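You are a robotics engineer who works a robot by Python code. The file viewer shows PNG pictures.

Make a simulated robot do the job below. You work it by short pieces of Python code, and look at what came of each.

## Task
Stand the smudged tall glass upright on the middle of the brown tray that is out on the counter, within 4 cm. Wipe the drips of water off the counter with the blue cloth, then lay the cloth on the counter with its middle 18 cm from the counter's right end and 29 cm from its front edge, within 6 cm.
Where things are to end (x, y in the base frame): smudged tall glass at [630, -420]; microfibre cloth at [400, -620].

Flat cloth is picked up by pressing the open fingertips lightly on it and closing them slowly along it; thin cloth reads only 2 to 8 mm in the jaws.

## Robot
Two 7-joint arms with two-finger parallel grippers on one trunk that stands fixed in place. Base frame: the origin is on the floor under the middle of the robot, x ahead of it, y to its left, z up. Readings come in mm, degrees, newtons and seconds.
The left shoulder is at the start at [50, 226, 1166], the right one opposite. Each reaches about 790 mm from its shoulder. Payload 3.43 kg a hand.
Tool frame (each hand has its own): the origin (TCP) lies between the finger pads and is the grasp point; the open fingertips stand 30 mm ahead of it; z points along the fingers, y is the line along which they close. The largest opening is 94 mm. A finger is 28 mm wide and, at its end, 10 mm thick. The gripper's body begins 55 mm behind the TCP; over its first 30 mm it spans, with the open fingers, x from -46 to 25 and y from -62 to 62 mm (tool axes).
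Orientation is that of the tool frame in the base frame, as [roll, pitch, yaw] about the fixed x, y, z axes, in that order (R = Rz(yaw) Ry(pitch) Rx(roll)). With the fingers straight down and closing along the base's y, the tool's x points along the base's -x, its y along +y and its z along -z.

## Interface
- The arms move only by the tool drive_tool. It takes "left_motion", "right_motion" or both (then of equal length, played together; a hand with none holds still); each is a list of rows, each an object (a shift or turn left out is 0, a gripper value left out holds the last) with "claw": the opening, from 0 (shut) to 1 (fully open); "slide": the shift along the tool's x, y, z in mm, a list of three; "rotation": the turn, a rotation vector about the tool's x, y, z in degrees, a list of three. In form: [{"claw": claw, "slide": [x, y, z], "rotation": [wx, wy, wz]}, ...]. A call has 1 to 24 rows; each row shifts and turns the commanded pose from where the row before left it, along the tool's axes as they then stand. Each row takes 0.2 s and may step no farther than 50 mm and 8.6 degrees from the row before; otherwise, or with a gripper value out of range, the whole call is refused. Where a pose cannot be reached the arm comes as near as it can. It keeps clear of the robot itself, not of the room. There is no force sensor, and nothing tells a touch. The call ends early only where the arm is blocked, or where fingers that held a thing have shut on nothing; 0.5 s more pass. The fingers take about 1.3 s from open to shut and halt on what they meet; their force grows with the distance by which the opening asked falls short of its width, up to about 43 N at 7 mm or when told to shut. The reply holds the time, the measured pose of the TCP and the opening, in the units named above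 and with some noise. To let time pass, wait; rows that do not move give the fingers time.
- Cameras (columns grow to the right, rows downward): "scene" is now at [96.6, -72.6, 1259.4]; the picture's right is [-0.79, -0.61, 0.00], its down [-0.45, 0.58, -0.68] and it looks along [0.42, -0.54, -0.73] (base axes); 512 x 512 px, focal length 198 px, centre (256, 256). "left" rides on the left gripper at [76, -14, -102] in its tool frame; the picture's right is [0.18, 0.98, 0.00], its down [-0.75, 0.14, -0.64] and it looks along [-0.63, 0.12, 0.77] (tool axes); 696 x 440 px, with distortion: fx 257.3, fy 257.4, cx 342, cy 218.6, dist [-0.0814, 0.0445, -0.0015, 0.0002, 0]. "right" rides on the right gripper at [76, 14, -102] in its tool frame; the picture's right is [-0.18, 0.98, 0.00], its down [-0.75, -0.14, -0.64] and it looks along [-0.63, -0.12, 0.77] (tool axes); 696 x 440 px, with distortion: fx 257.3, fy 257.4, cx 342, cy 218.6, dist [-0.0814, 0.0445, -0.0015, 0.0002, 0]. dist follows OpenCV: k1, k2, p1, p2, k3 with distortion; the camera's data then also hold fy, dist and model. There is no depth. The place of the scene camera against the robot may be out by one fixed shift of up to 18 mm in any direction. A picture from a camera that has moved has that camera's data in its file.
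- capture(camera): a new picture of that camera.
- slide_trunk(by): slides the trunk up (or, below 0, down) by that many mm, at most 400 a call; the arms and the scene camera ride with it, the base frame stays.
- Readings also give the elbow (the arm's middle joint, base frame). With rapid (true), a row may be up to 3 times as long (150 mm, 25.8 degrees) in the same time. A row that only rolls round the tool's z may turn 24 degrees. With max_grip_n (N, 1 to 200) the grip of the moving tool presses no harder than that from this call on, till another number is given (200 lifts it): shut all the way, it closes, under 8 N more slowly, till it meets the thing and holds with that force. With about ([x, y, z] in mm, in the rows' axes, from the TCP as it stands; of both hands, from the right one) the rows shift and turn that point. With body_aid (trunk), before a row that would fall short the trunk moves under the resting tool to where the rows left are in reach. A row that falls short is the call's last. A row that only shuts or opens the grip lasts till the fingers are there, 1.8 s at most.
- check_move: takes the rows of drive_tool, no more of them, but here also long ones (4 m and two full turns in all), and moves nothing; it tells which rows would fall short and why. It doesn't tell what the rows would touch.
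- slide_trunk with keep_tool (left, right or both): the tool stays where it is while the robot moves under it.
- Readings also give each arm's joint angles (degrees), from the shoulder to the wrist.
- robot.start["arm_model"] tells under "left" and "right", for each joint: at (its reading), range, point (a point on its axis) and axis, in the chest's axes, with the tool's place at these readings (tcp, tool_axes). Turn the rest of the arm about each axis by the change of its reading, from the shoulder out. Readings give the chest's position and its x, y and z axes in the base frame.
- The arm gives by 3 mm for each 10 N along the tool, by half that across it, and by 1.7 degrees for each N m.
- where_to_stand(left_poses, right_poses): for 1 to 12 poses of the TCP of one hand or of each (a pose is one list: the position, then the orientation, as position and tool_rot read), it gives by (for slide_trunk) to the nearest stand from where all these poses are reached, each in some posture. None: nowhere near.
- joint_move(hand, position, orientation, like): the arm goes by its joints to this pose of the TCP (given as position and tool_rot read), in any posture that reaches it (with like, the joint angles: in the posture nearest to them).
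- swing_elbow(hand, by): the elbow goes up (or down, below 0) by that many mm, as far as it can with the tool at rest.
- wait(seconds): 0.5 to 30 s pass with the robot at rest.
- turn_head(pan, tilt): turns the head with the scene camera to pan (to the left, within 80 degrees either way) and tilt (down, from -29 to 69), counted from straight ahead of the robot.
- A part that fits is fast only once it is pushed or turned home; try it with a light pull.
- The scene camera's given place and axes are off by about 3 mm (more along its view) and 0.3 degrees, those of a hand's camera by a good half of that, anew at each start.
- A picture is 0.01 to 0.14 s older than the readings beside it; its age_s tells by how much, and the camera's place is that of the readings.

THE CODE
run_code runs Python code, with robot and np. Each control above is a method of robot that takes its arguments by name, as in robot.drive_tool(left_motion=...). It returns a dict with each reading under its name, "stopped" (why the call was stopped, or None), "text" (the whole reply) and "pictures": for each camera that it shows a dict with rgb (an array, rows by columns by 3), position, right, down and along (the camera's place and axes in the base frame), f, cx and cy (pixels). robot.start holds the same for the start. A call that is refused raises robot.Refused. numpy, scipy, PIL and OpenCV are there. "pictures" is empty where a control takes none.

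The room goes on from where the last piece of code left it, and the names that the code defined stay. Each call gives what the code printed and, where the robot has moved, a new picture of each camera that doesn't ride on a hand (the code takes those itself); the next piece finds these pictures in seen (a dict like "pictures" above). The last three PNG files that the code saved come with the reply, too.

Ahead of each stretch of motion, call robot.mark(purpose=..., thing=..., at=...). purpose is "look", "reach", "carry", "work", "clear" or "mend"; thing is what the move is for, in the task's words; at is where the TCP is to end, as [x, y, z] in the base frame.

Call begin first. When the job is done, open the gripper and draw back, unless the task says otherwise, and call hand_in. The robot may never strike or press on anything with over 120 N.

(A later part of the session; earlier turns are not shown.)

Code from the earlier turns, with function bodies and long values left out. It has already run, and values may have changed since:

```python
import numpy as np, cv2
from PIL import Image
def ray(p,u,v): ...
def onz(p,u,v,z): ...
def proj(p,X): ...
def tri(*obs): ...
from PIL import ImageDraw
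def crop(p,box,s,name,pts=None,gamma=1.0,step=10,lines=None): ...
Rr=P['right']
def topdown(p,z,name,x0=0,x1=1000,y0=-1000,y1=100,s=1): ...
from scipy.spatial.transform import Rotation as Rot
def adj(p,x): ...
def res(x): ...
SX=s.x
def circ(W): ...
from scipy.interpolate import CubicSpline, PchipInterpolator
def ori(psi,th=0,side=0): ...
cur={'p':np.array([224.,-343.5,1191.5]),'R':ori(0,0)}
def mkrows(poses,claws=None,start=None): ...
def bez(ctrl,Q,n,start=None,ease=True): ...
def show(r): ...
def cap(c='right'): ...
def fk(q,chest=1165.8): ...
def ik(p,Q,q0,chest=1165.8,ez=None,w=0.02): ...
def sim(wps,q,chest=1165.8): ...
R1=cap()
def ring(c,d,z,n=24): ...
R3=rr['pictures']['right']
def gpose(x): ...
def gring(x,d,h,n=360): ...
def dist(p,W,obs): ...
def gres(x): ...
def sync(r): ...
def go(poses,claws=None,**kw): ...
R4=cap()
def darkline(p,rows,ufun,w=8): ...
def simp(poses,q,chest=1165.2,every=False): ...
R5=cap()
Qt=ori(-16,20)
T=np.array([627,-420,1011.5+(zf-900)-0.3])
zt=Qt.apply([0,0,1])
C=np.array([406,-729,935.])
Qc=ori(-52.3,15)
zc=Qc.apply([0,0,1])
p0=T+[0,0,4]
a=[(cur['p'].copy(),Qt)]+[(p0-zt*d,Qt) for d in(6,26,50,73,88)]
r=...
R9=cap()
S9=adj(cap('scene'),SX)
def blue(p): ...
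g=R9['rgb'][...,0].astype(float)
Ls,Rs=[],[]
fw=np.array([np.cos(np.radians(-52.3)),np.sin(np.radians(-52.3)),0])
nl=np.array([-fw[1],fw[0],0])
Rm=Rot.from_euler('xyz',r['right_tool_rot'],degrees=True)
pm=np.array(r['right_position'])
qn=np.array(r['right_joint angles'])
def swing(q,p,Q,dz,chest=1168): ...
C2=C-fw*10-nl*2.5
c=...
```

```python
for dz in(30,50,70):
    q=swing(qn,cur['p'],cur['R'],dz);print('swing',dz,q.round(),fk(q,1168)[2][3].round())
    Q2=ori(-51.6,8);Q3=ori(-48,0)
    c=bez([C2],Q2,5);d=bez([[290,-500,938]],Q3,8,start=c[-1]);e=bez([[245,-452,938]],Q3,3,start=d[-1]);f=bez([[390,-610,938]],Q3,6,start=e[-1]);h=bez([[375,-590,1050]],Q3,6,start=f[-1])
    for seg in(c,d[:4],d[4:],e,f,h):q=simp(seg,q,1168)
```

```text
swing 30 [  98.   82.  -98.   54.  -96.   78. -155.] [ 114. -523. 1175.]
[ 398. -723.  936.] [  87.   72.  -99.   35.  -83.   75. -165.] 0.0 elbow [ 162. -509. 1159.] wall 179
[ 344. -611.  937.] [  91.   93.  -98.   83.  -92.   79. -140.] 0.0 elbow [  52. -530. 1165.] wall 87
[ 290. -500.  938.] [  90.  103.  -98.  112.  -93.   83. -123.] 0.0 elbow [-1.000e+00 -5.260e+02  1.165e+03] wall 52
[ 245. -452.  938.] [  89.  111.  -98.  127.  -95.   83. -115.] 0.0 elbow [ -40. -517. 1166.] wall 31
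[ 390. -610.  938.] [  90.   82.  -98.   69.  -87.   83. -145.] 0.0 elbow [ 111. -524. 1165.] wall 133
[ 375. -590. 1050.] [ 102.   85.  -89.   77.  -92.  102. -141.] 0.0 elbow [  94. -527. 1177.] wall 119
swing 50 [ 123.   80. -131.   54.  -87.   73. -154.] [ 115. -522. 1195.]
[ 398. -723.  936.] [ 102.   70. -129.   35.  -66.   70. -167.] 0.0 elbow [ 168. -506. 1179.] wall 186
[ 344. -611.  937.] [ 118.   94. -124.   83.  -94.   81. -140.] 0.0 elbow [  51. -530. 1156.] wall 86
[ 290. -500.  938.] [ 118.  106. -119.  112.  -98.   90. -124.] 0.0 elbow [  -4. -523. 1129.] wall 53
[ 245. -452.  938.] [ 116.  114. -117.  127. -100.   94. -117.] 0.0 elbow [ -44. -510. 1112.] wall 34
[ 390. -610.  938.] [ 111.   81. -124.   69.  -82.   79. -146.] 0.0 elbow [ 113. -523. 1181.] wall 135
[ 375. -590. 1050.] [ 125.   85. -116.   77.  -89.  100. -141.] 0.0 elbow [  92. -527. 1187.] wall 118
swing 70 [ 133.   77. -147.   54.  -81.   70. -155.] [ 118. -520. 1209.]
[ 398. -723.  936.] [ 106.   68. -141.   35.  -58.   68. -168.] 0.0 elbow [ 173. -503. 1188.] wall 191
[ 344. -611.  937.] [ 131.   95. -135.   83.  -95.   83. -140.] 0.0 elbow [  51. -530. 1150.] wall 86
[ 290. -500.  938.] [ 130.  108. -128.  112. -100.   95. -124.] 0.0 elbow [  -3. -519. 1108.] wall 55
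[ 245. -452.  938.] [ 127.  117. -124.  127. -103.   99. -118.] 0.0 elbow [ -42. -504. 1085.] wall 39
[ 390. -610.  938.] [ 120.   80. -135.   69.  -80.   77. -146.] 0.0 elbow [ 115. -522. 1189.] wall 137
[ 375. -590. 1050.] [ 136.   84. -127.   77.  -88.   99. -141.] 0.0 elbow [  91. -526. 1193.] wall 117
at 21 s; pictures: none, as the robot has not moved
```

```python
for dz,th in((-45,10),(-65,10),(-65,13)):
    q=swing(qn,cur['p'],cur['R'],dz);print('swing',dz,th,q.round(),fk(q,1168)[2][3].round())
    Q2=ori(-51.6,th);Q3=ori(-48,th)
    c=bez([C2],Q2,5);d=bez([[290,-500,938]],Q3,8,start=c[-1]);e=bez([[245,-452,938]],Q3,3,start=d[-1]);f=bez([[390,-610,938]],Q3,6,start=e[-1]);h=bez([[375,-590,1050]],Q3,6,start=f[-1])
    for seg in(c,d[:4],d[4:],e,f,h):q=simp(seg,q,1168)
print('midway')
Q2=ori(-51.6,7);Q3=ori(-48,4)
c=bez([C2],Q2,5);d0=bez([[350,-600,940]],Q3,5,start=c[-1]);q=simp(c+d0,qn,1168)
q=swing(q,*d0[-1],100);print(q.round(),fk(q,1168)[2][3].round())
d=bez([[290,-500,938]],Q3,8,start=d0[-1]);e=bez([[245,-452,938]],Q3,3,start=d[-1]);e2=bez([[220,-510,938]],Q3,3,start=e[-1]);f=bez([[390,-610,938]],Q3,6,start=e2[-1]);h=bez([[375,-590,1050]],Q3,6,start=f[-1])
for seg in(d,e,e2,f,h):q=simp(seg,q,1168)
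```

```text
swing -45 10 [  42.   69.   -7.   54. -130.   94. -162.] [ 137. -509. 1100.]
[ 398. -723.  936.] [  47.   64.  -11.   40. -133.   89. -169.] 0.0 elbow [ 163. -497. 1089.] wall 189
[ 344. -611.  937.] [  -4.   61.   29.   89. -127.  102. -147.] 0.0 elbow [  58. -497. 1030.] wall 115
[ 290. -500.  938.] [ -16.   49.   39.  120. -128.  114. -135.] 0.0 elbow [  11. -463.  981.] wall 105
[ 245. -452.  938.] [ -28.   45.   45.  134. -124.  115. -127.] 0.0 elbow [ -34. -452.  982.] wall 82
[ 390. -610.  938.] [  11.   66.    9.   81. -123.   97. -146.] 0.0 elbow [  93. -505. 1055.] wall 133
[ 375. -590. 1050.] [  20.   74.   10.   87. -116.  111. -141.] 0.0 elbow [  96. -519. 1100.] wall 126
swing -65 10 [  42.   63.    6.   54. -143.   99. -166.] [ 155. -498. 1080.]
[ 398. -723.  936.] [  46.   60.    2.   40. -145.   92. -172.] 0.0 elbow [ 174. -488. 1077.] wall 203
[ 344. -611.  937.] [   6.   52.   32.   89. -140.  110. -155.] 0.0 elbow [  85. -472.  992.] wall 152
[ 290. -500.  938.] [ -16.   48.   39.  120. -129.  115. -135.] 0.0 elbow [  13. -461.  978.] wall 108
[ 245. -452.  938.] [ -28.   45.   45.  134. -124.  115. -127.] 0.0 elbow [ -34. -452.  982.] wall 82
[ 390. -610.  938.] [  11.   66.    9.   81. -123.   97. -146.] 0.0 elbow [  93. -505. 1055.] wall 133
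[ 375. -590. 1050.] [  20.   74.   10.   87. -116.  111. -141.] 0.0 elbow [  96. -519. 1100.] wall 126
swing -65 13 [  42.   63.    6.   54. -143.   99. -166.] [ 155. -498. 1080.]
[ 398. -723.  936.] [  40.   60.    5.   46. -144.   91. -170.] 0.0 elbow [ 161. -490. 1066.] wall 192
[ 344. -611.  937.] [   3.   51.   33.   92. -141.  108. -154.] 0.0 elbow [  77. -470.  988.] wall 148
[ 290. -500.  938.] [ -15.   45.   40.  122. -133.  115. -137.] 0.0 elbow [  12. -451.  967.] wall 115
[ 245. -452.  938.] [ -27.   43.   45.  136. -129.  115. -129.] 0.0 elbow [ -36. -442.  972.] wall 87
[ 390. -610.  938.] [   8.   64.   13.   84. -127.   97. -146.] 0.0 elbow [  88. -501. 1045.] wall 132
[ 375. -590. 1050.] [  16.   73.   15.   90. -119.  111. -141.] 0.0 elbow [  93. -517. 1091.] wall 125
midway
[ 350. -600.  940.] [  47.   93.  -56.   85.  -89.   77. -140.] 0.0 elbow [  57. -530. 1177.] wall 90
[ -16.  114.  -21.   85.  -61.   55. -146.] [ 100. -505. 1277.]
[ 290. -500.  938.] [  -5.  128.  -37.  115.  -65.   38. -129.] 0.0 elbow [  82. -472. 1344.] wall 150
[ 245. -452.  938.] [  -4.  137.  -43.  130.  -71.   28. -118.] 0.0 elbow [  80. -444. 1378.] wall 168
[ 220. -510.  938.] [   6.  133.  -56.  123.  -66.   32. -136.] 0.0 elbow [  40. -458. 1364.] wall 129
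[ 390. -610.  938.] [ -34.  116.   -5.   74.  -56.   56. -150.] 0.0 elbow [ 140. -500. 1265.] wall 171
[ 375. -590. 1050.] [ -11.  123.  -16.   81.  -53.   68. -148.] 0.0 elbow [ 101. -483. 1323.] wall 155
at 21 s; pictures: none, as the robot has not moved
```

```python
C2=C-fw*8-nl*4;C2[2]=941.5
Q2=ori(-51.6,7)
robot.mark(purpose='reach',thing='blue cloth',at=[float(a) for a in C2])
ps=bez([C2+[0,0,28],C2],Q2,7)
print(robot.check_move(right_motion=mkrows(ps))['text'])
r=go(ps,[.9,.8,.7]+[None]*4)
R10=cap();S10=adj(cap('scene'),SX)
crop(R10,(0,0,696,440),2,'r.png',step=40,gamma=.7)
crop(S10,(260,120,350,210),10,'s.png',gamma=.7)
```

```text
every row is in reach
{'stopped': None, 't': 22.4, 'right_position': [400.1, -724.5, 941.4], 'right_tool_rot': [-180.0, 6.7, 128.4], 'right_grip_width': 66.2, 'right_joint angles': [67.7, 66.9, -49.9, 28.7, -112.2, 85.0, -170.0], 'right_elbow': [180.9, -500.2, 1129.8], "right joints allow a turn about the tool's z of": [340.0, 0.0], 'chest position': [0.2, -0.2, 1168.6]}
cmd [ 397.9 -725.1  941.5] [180.    7.  128.4]
at 22 s; pictures: scene, r.png, s.png
```

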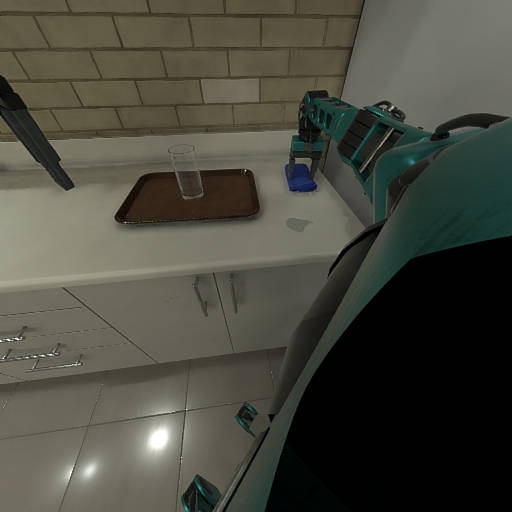

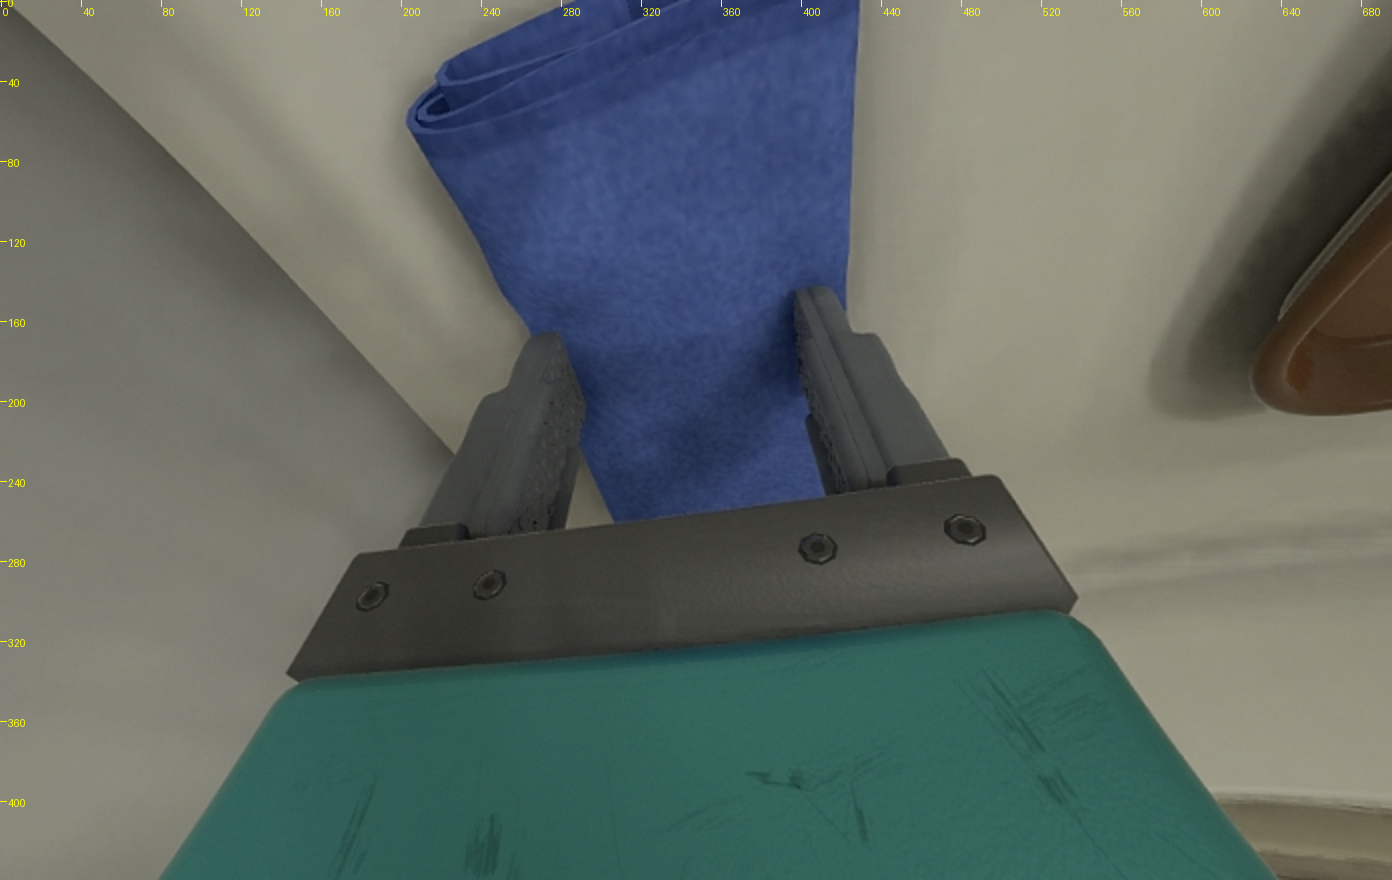

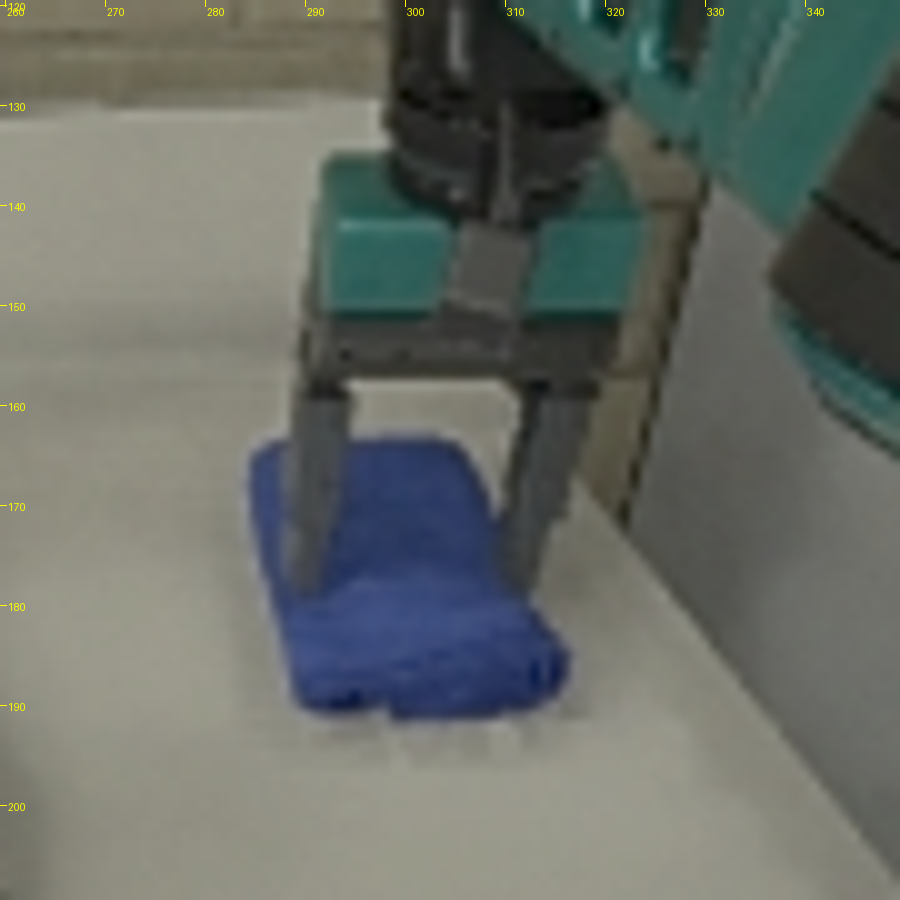

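```python
C3=C2+[0,0,-5]
ps=[(C2+[0,0,-3],Q2),(C3,Q2),(C3,Q2)]
r=go(ps)
if not r['stopped'] and r['right_position'][2]<941.5:
    cl=[.62,.54,.46,.38,.3,.22,.14,0]
    r=go([(C3,Q2)]*len(cl),cl,max_grip_n=30)
R11=cap();S11=adj(cap('scene'),SX)
crop(R11,(0,0,696,440),2,'r.png',step=40,gamma=.7)
crop(S11,(260,120,350,210),10,'s.png',gamma=.7)
```

```text
{'stopped': None, 't': 23.1, 'right_position': [398.7, -725.5, 939.2], 'right_tool_rot': [-179.8, 6.9, 128.5], 'right_grip_width': 66.2, 'right_joint angles': [67.0, 67.1, -49.9, 29.2, -112.0, 84.6, -169.7], 'right_elbow': [177.0, -499.9, 1128.5], "right joints allow a turn about the tool's z of": [340.0, 0.0], 'chest position': [-0.6, 1.3, 1167.2]}
cmd [ 397.9 -725.1  936.5] [180.    7.  128.4]
{'stopped': None, 't': 27.1, 'right_position': [398.7, -724.1, 938.9], 'right_tool_rot': [179.8, 7.0, 128.7], 'right_grip_width': 14.7, 'right_joint angles': [66.3, 67.6, -49.6, 30.0, -111.3, 84.4, -169.6], 'right_elbow': [177.4, -501.1, 1127.1], "right joints allow a turn about the tool's z of": [340.0, 0.0], 'chest position': [-0.7, 1.5, 1167.2]}
cmd [ 397.9 -725.1  936.5] [180.    7.  128.4]
at 27 s; pictures: scene, r.png, s.png
```

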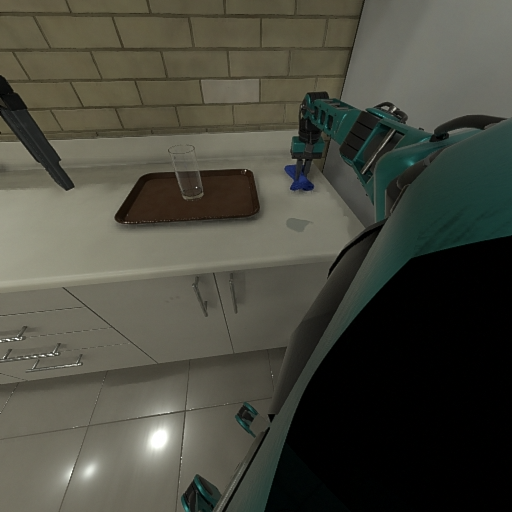

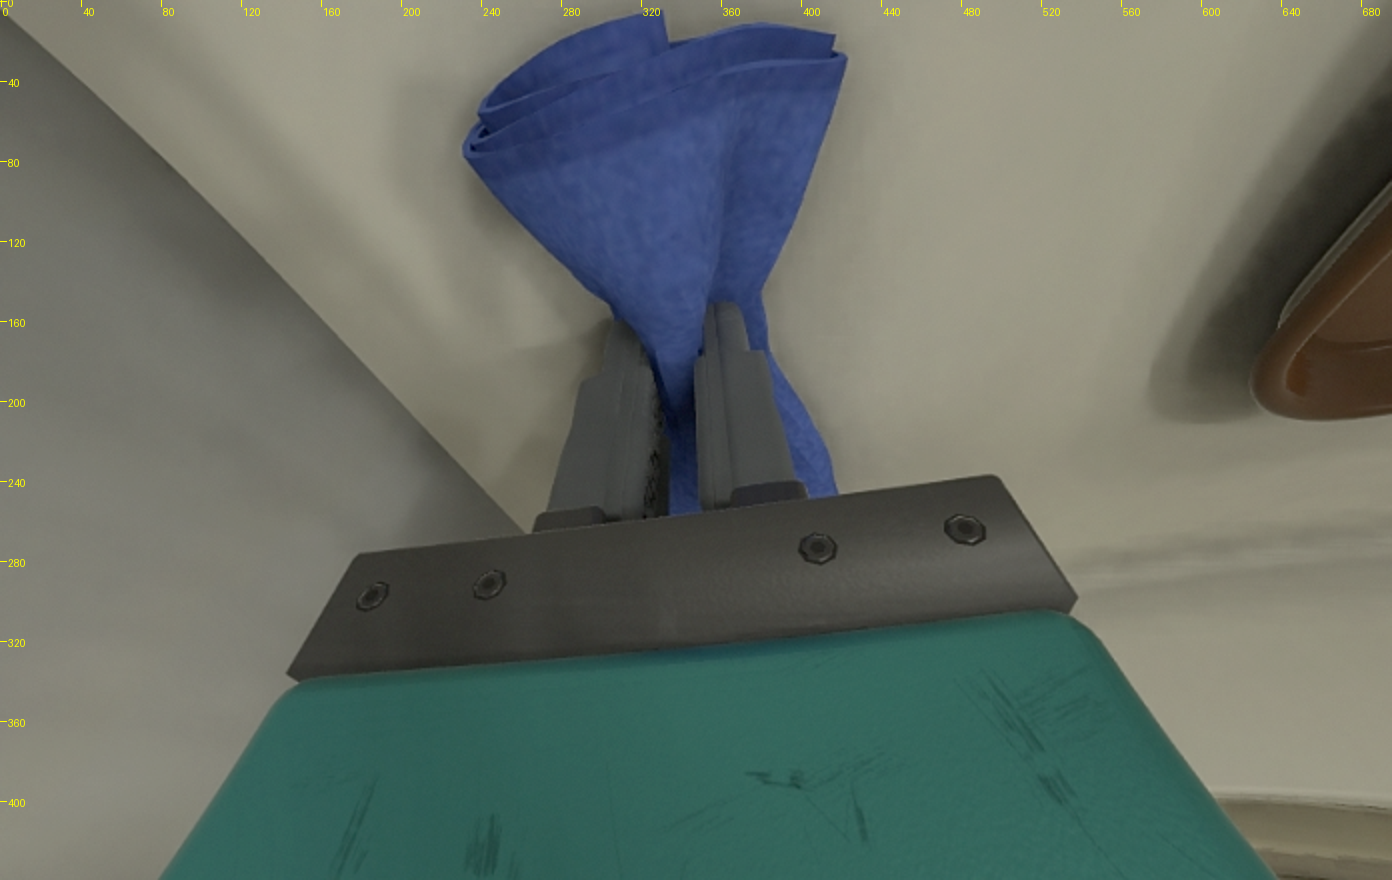

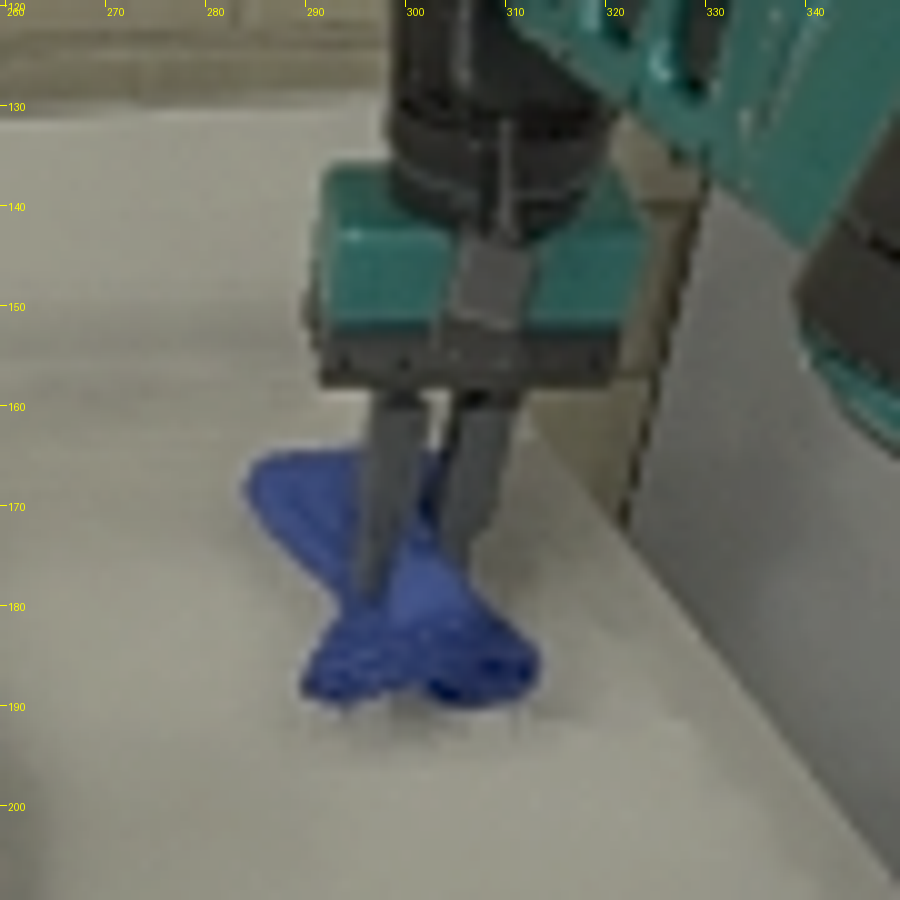

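```python
Wc=np.array([277,-498,0.]);Q3=ori(-50,4)
fw=np.array([np.cos(np.radians(-50)),np.sin(np.radians(-50)),0]);nl=np.array([-fw[1],fw[0],0])
def W(a,b,z):return Wc+fw*a+nl*b+[0,0,z]
robot.mark(purpose='carry',thing='blue cloth',at=[float(a) for a in W(135,-15,945)])
ps=bez([C3+[0,0,22],W(160,-20,956),W(135,-15,945)],Q3,7)
print([p[0].round() for p in ps]);q=simp(ps,np.array(r['right_joint angles']),1168)
r=go(ps)
if not r['stopped']:
    r=robot.swing_elbow(hand='right',by=100);show(r)
R12=cap();S12=adj(cap('scene'),SX)
crop(R12,(0,0,696,440),2,'r.png',step=40,gamma=.7)
crop(S12,(250,150,350,250),10,'s.png',gamma=.7)
```

```text
[array([ 396., -721.,  944.]), array([ 390., -705.,  950.]), array([ 382., -682.,  953.]), array([ 372., -658.,  953.]), array([ 363., -635.,  951.]), array([ 356., -619.,  948.]), array([ 352., -611.,  945.])]
[ 352. -611.  945.] [  48.   92.  -56.   82.  -90.   79. -140.] 0.0 elbow [  60. -530. 1174.] wall 93
{'stopped': None, 't': 28.9, 'right_position': [353.7, -611.6, 944.9], 'right_tool_rot': [179.9, 4.0, 130.2], 'right_grip_width': 13.8, 'right_joint angles': [43.9, 92.3, -52.1, 81.7, -89.7, 79.1, -139.8], 'right_elbow': [58.8, -531.7, 1174.4], "right joints allow a turn about the tool's z of": [310.0, -30.0], 'chest position': [-0.4, 0.9, 1167.2]}
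cmd [ 352.3 -611.1  945. ] [180.   4. 130.]
{'stopped': None, 't': 30.9, 'right_position': [353.3, -612.1, 944.9], 'right_tool_rot': [180.0, 4.0, 130.2], 'right_grip_width': 13.8, 'right_joint angles': [-17.5, 114.2, -19.3, 81.6, -59.3, 56.2, -146.9], 'right_elbow': [104.1, -502.9, 1274.7], 'chest position': [1.1, 0.3, 1166.7]}
at 31 s; pictures: scene, r.png, s.png
```

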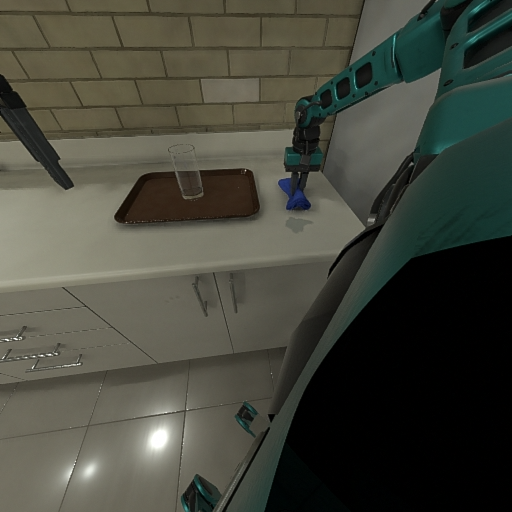

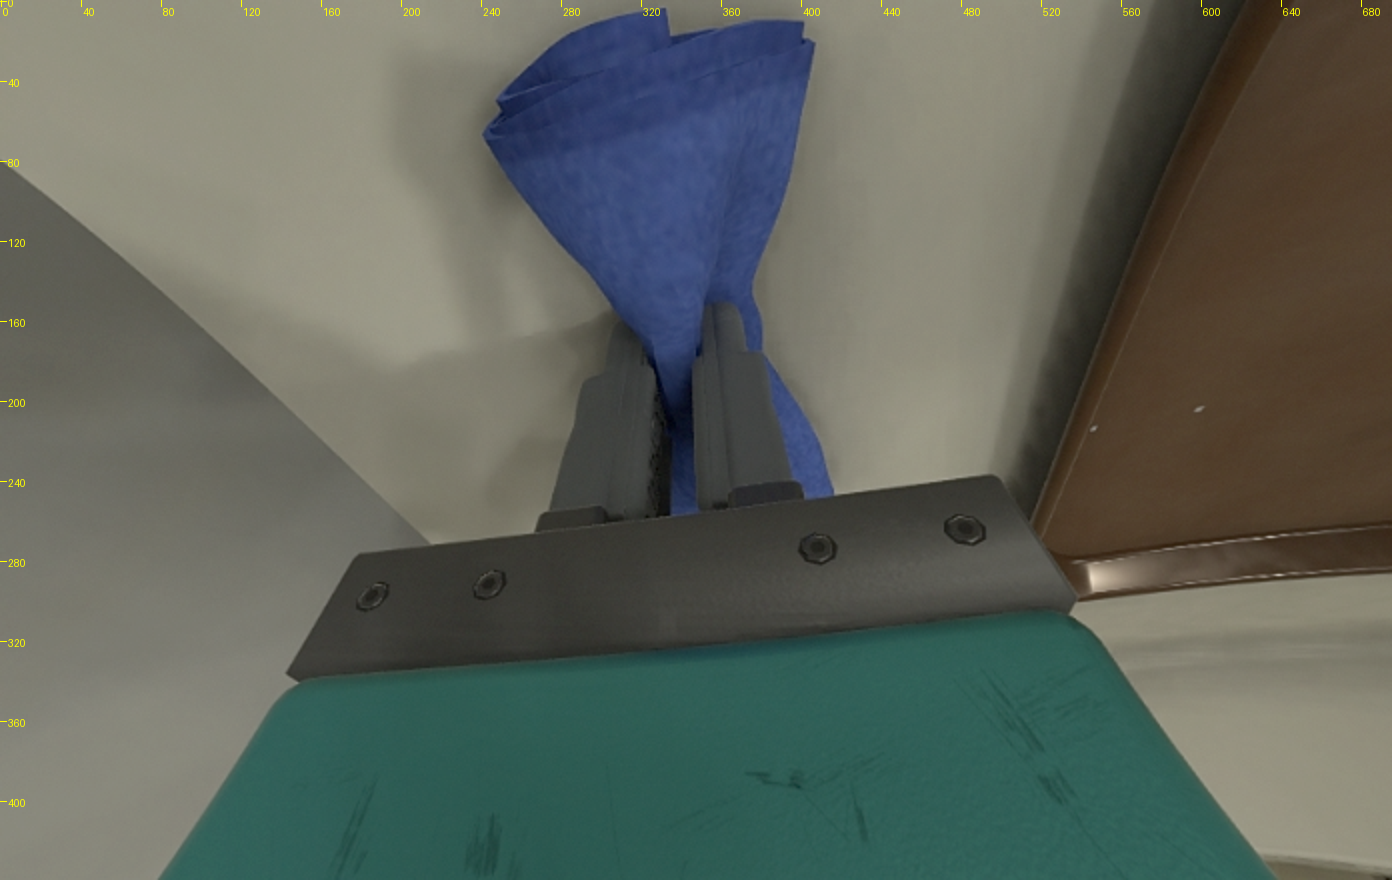

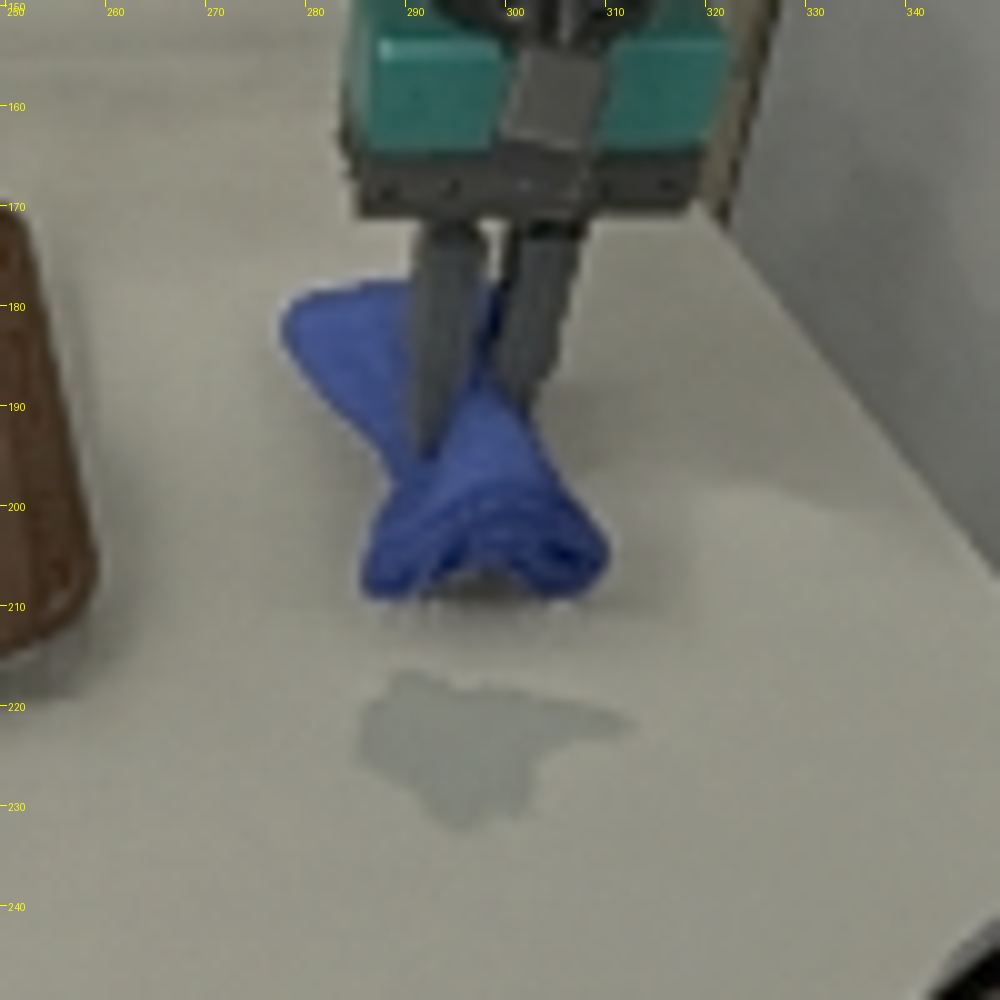

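```python
def spl(wps,step):
    Pw=np.array([cur['p']]+wps);s_=np.r_[0,np.cumsum(np.linalg.norm(np.diff(Pw,axis=0),axis=1))]
    Lc=np.c_[(Pw-Wc)@fw,(Pw-Wc)@nl,Pw[:,2]]
    f=PchipInterpolator(s_,Lc);n=int(np.ceil(s_[-1]/step))+1
    w=np.ones(n);w[0]=w[-1]=.5;u=np.cumsum(w)/w.sum()*s_[-1]
    return [W(*x) for x in f(u)]
zw=937.3
wp=[W(100,-24,939),W(60,-28,zw),W(-32,-28,zw),W(-45,-15,zw),W(-32,-2,zw),W(35,0,zw),W(48,12,zw),W(35,24,zw),W(-32,24,zw),W(-45,10,zw),W(-32,-4,zw),W(60,-4,zw),W(140,8,939)]
ps=[(p,Q3) for p in spl(wp,17)];print(len(ps))
q=np.array(r['right_joint angles']);mw=1e9
for a,b in ps:
    q,e=ik(a,b,q,1167);el=fk(q,1167)[2][3];mw=min(mw,(601+el[0]+el[1])/1.414);assert e<1
print('min wall',mw)
k=15+int(np.argmax([(p[0]-Wc)@fw for p in ps[15:24]]))+1;print(k,len(ps)-k)
t=robot.check_move(right_motion=mkrows(ps[:k]))['text'];print(t)
assert 'every row' in t and mw>100 and len(ps)-k<=24
robot.mark(purpose='work',thing='drips of water',at=[float(a) for a in ps[-1][0]])
r=go(ps[:k])
Rm_=cap()
if not r['stopped'] and r['right_grip_width']>6: r=go(ps[k:])
R13=cap();S13=adj(cap('scene'),SX)
crop(Rm_,(0,0,696,440),2,'m.png',step=40,gamma=.7)
crop(R13,(0,0,696,440),2,'r.png',step=40,gamma=.7)
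crop(S13,(240,150,370,270),9,'s.png',gamma=.7)
```

```text
36
min wall 133.07187689735926
18 18
every row is in reach
{'stopped': None, 't': 34.9, 'right_position': [318.9, -524.8, 940.9], 'right_tool_rot': [-179.8, 3.8, 130.0], 'right_grip_width': 13.8, 'right_joint angles': [-7.6, 122.7, -31.0, 106.0, -64.6, 45.7, -130.1], 'right_elbow': [89.1, -489.3, 1318.4], "right joints allow a turn about the tool's z of": [340.0, -40.0], 'chest position': [0.8, 0.5, 1166.8]}
cmd [ 318.3 -525.3  937.3] [180.   4. 130.]
{'stopped': None, 't': 38.8, 'right_position': [372.4, -598.9, 940.8], 'right_tool_rot': [-180.0, 3.7, 130.2], 'right_grip_width': 13.8, 'right_joint angles': [-24.0, 112.4, -9.7, 80.4, -63.0, 58.6, -143.2], 'right_elbow': [114.8, -508.1, 1263.1], "right joints allow a turn about the tool's z of": [360.0, -30.0], 'chest position': [1.5, 0.6, 1166.7]}
cmd [ 373.1 -600.1  939. ] [180.   4. 130.]
at 39 s; pictures: scene, m.png, r.png, s.png
```

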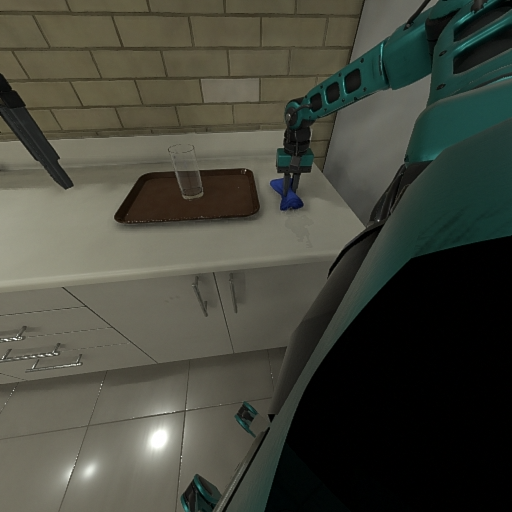

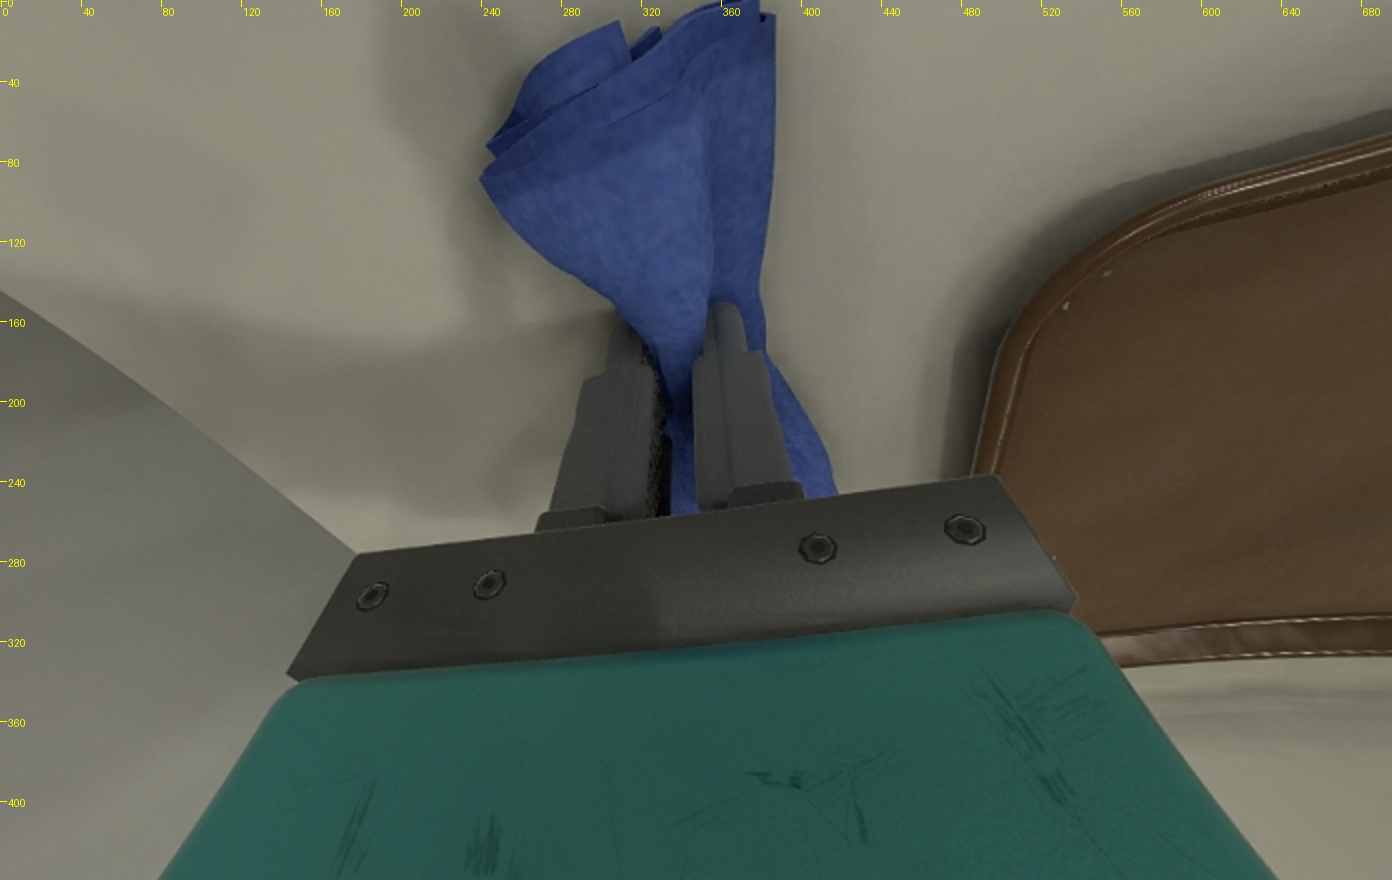

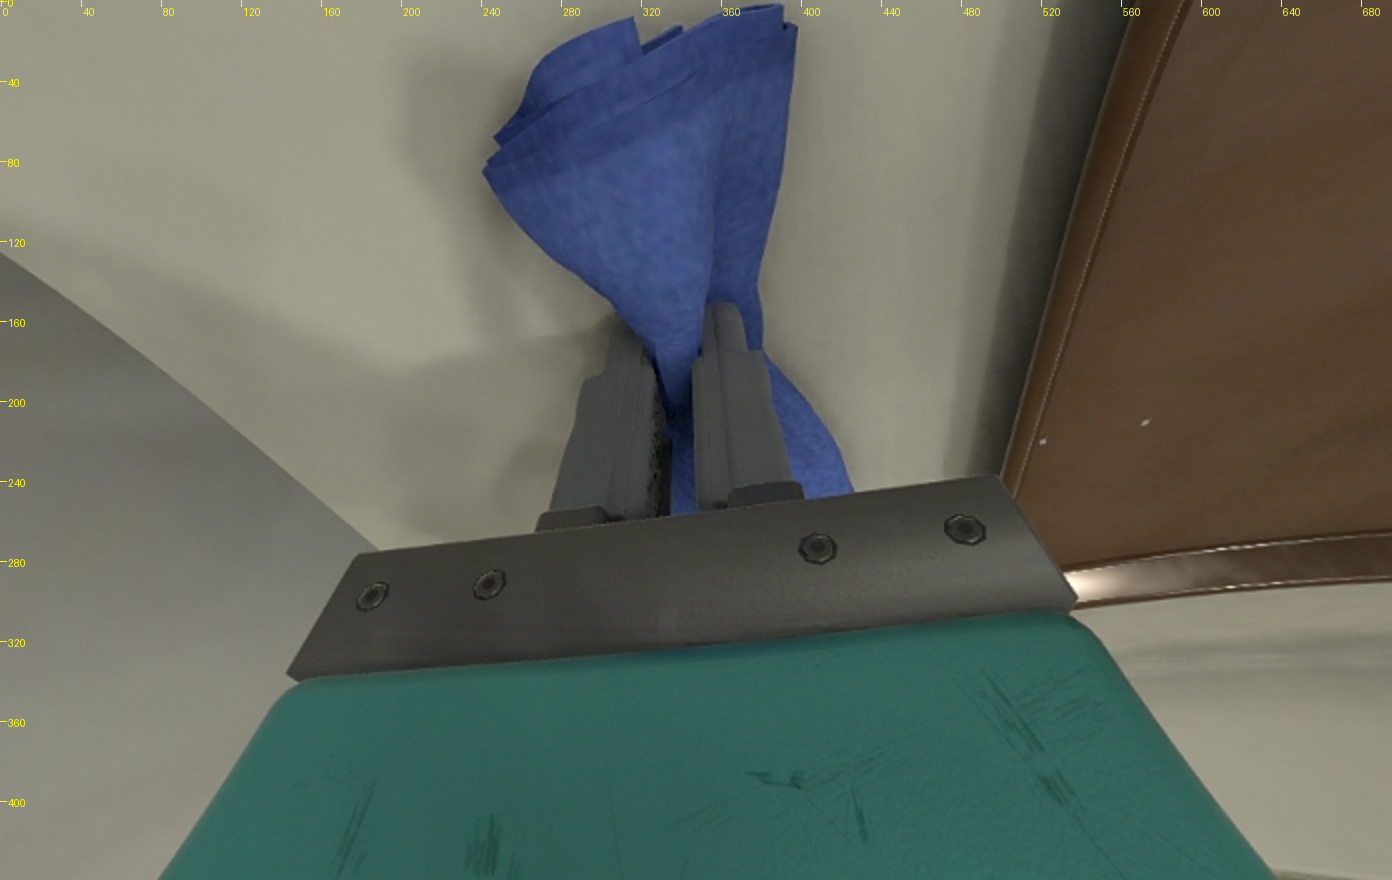

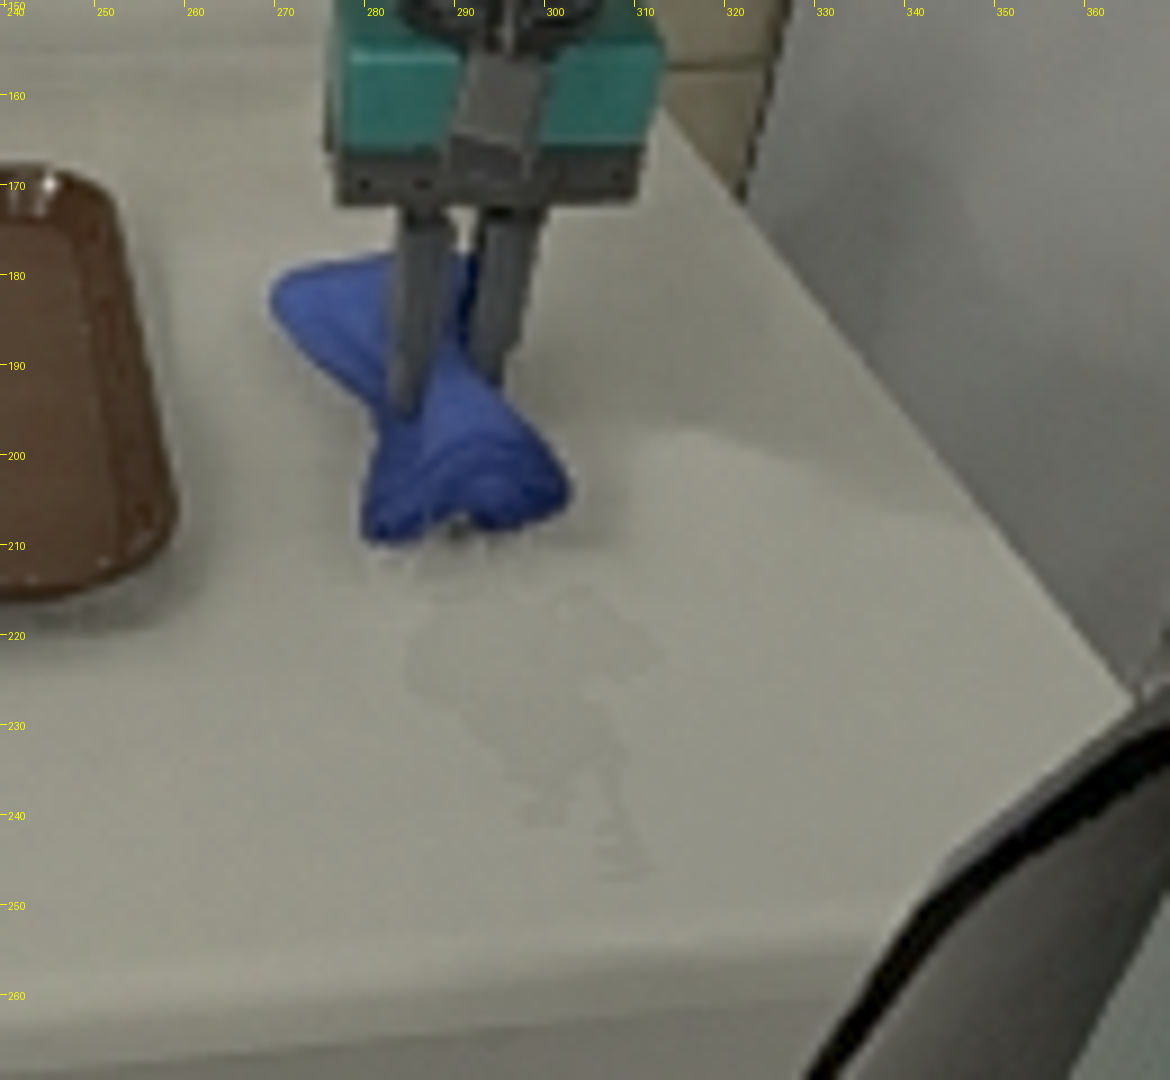

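```python
def avgcap(c,n=8):
    ps_=[cap(c) for _ in range(n)];p=dict(ps_[0]);p['rgbf']=np.mean([q['rgb'].astype(np.float32) for q in ps_],0);p['rgb']=p['rgbf'].round().astype(np.uint8)
    return adj(p,SX) if c=='scene' else p
def wetmap(p,name,s=4,a0=-140,a1=130,b0=-130,b1=130,rng=12):
    A_,B_=np.meshgrid(np.arange(a1,a0,-1/s),np.arange(b1,b0,-1/s),indexing='ij')
    X=Wc+A_[...,None]*fw+B_[...,None]*nl+[0,0,900]
    uv=proj(p,X.reshape(-1,3)).astype(np.float32).reshape(*A_.shape,2)
    g=cv2.remap(p.get('rgbf',p['rgb'].astype(np.float32)).mean(2),uv[...,0],uv[...,1],cv2.INTER_CUBIC)
    m=np.median(g[g>20]);im=Image.fromarray(np.clip((g-m)/rng*127+128,0,255).astype(np.uint8)).convert('RGB');d=ImageDraw.Draw(im)
    for a in range(-120,a1,40):
        for b in range(-120,b1,40):
            x,y=(b1-b)*s,(a1-a)*s;d.ellipse([x-1,y-1,x+1,y+1],fill='yellow');d.text((x+2,y+2),f'{a},{b}',fill='yellow')
    im.save(name)
    inn=g[(abs(A_)<15)&(abs(B_-8)<15)].mean();out=g[(abs(A_+20)<15)&(abs(abs(B_)-65)<8)].mean();print(name,inn,out,inn/out)
S13=avgcap('scene');wetmap(S13,'w.png');wetmap(S12,'w0.png',rng=25)
```

```text
w.png 109.35832 113.337425 0.96489155
w0.png 95.91263 113.39272 0.8458446
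at 39 s; pictures: w.png, w0.png
```

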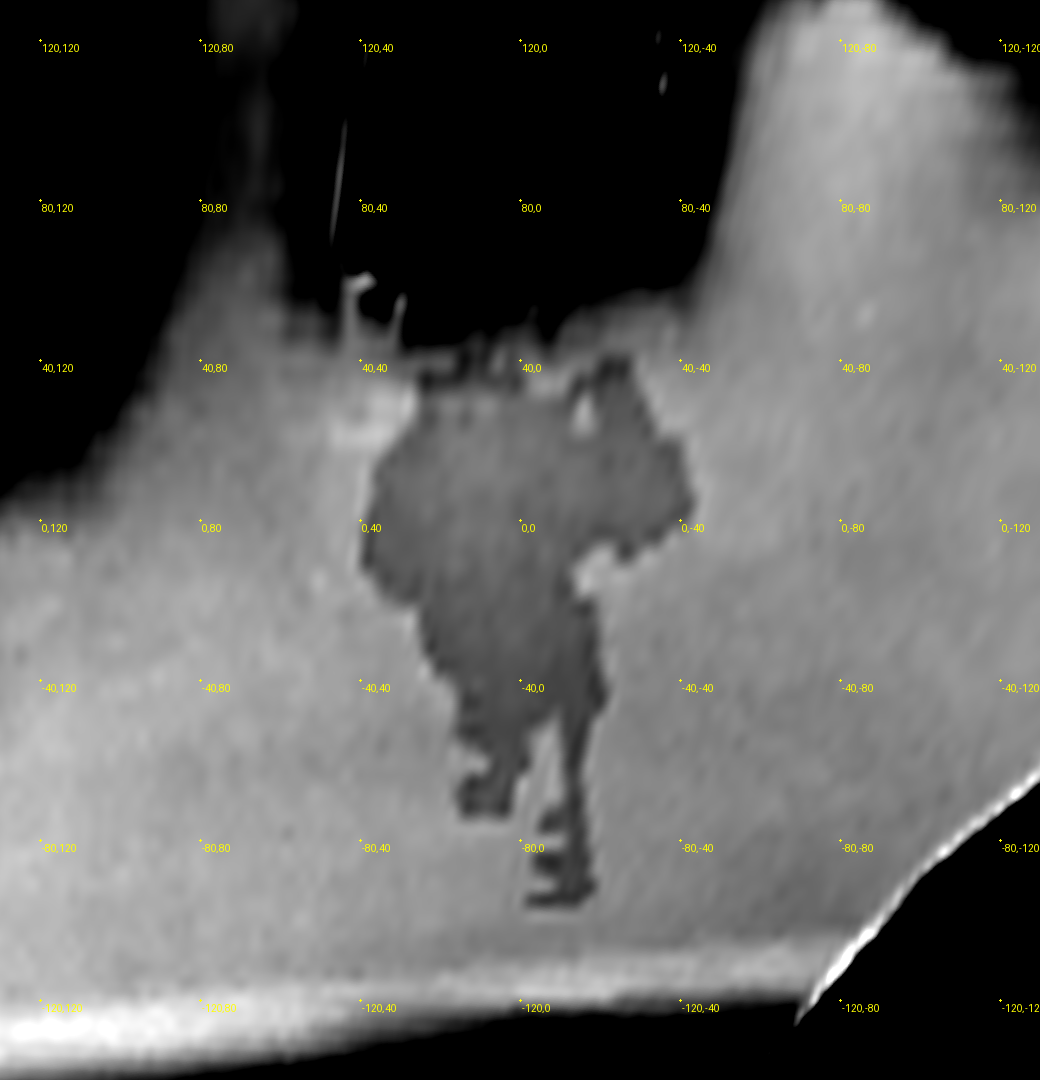

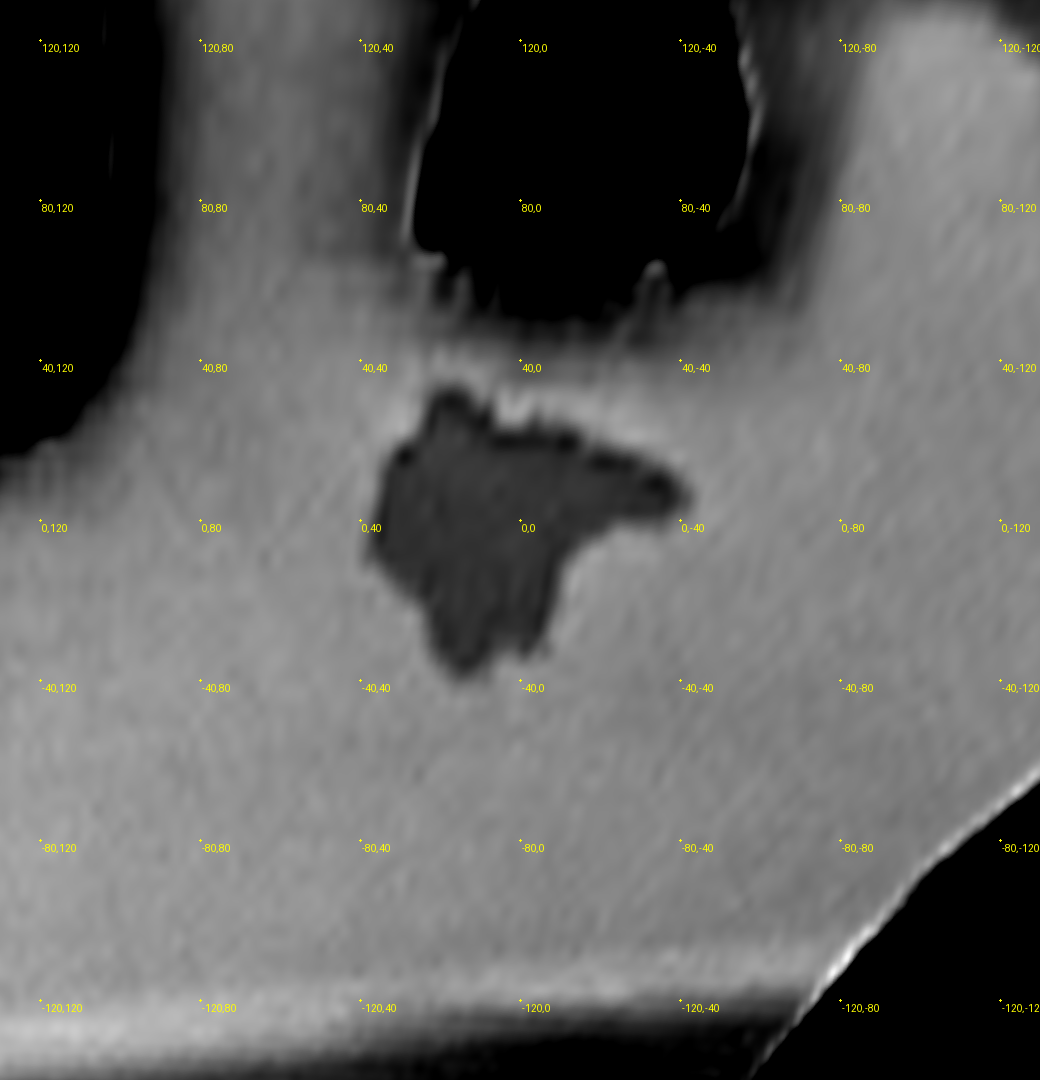

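```python
r=robot.wait(seconds=10);show(r)
S14=avgcap('scene');wetmap(S14,'w.png')
```

```text
{'stopped': None, 't': 48.8, 'right_position': [372.4, -598.9, 940.9], 'right_tool_rot': [-180.0, 3.7, 130.2], 'right_grip_width': 13.8, 'right_joint angles': [-23.9, 112.4, -9.7, 80.5, -63.1, 58.5, -143.1], 'right_elbow': [114.8, -508.1, 1263.1], 'chest position': [1.4, 0.7, 1166.7]}
w.png 112.79208 113.34135 0.9951539
at 49 s; pictures: scene, w.png
```

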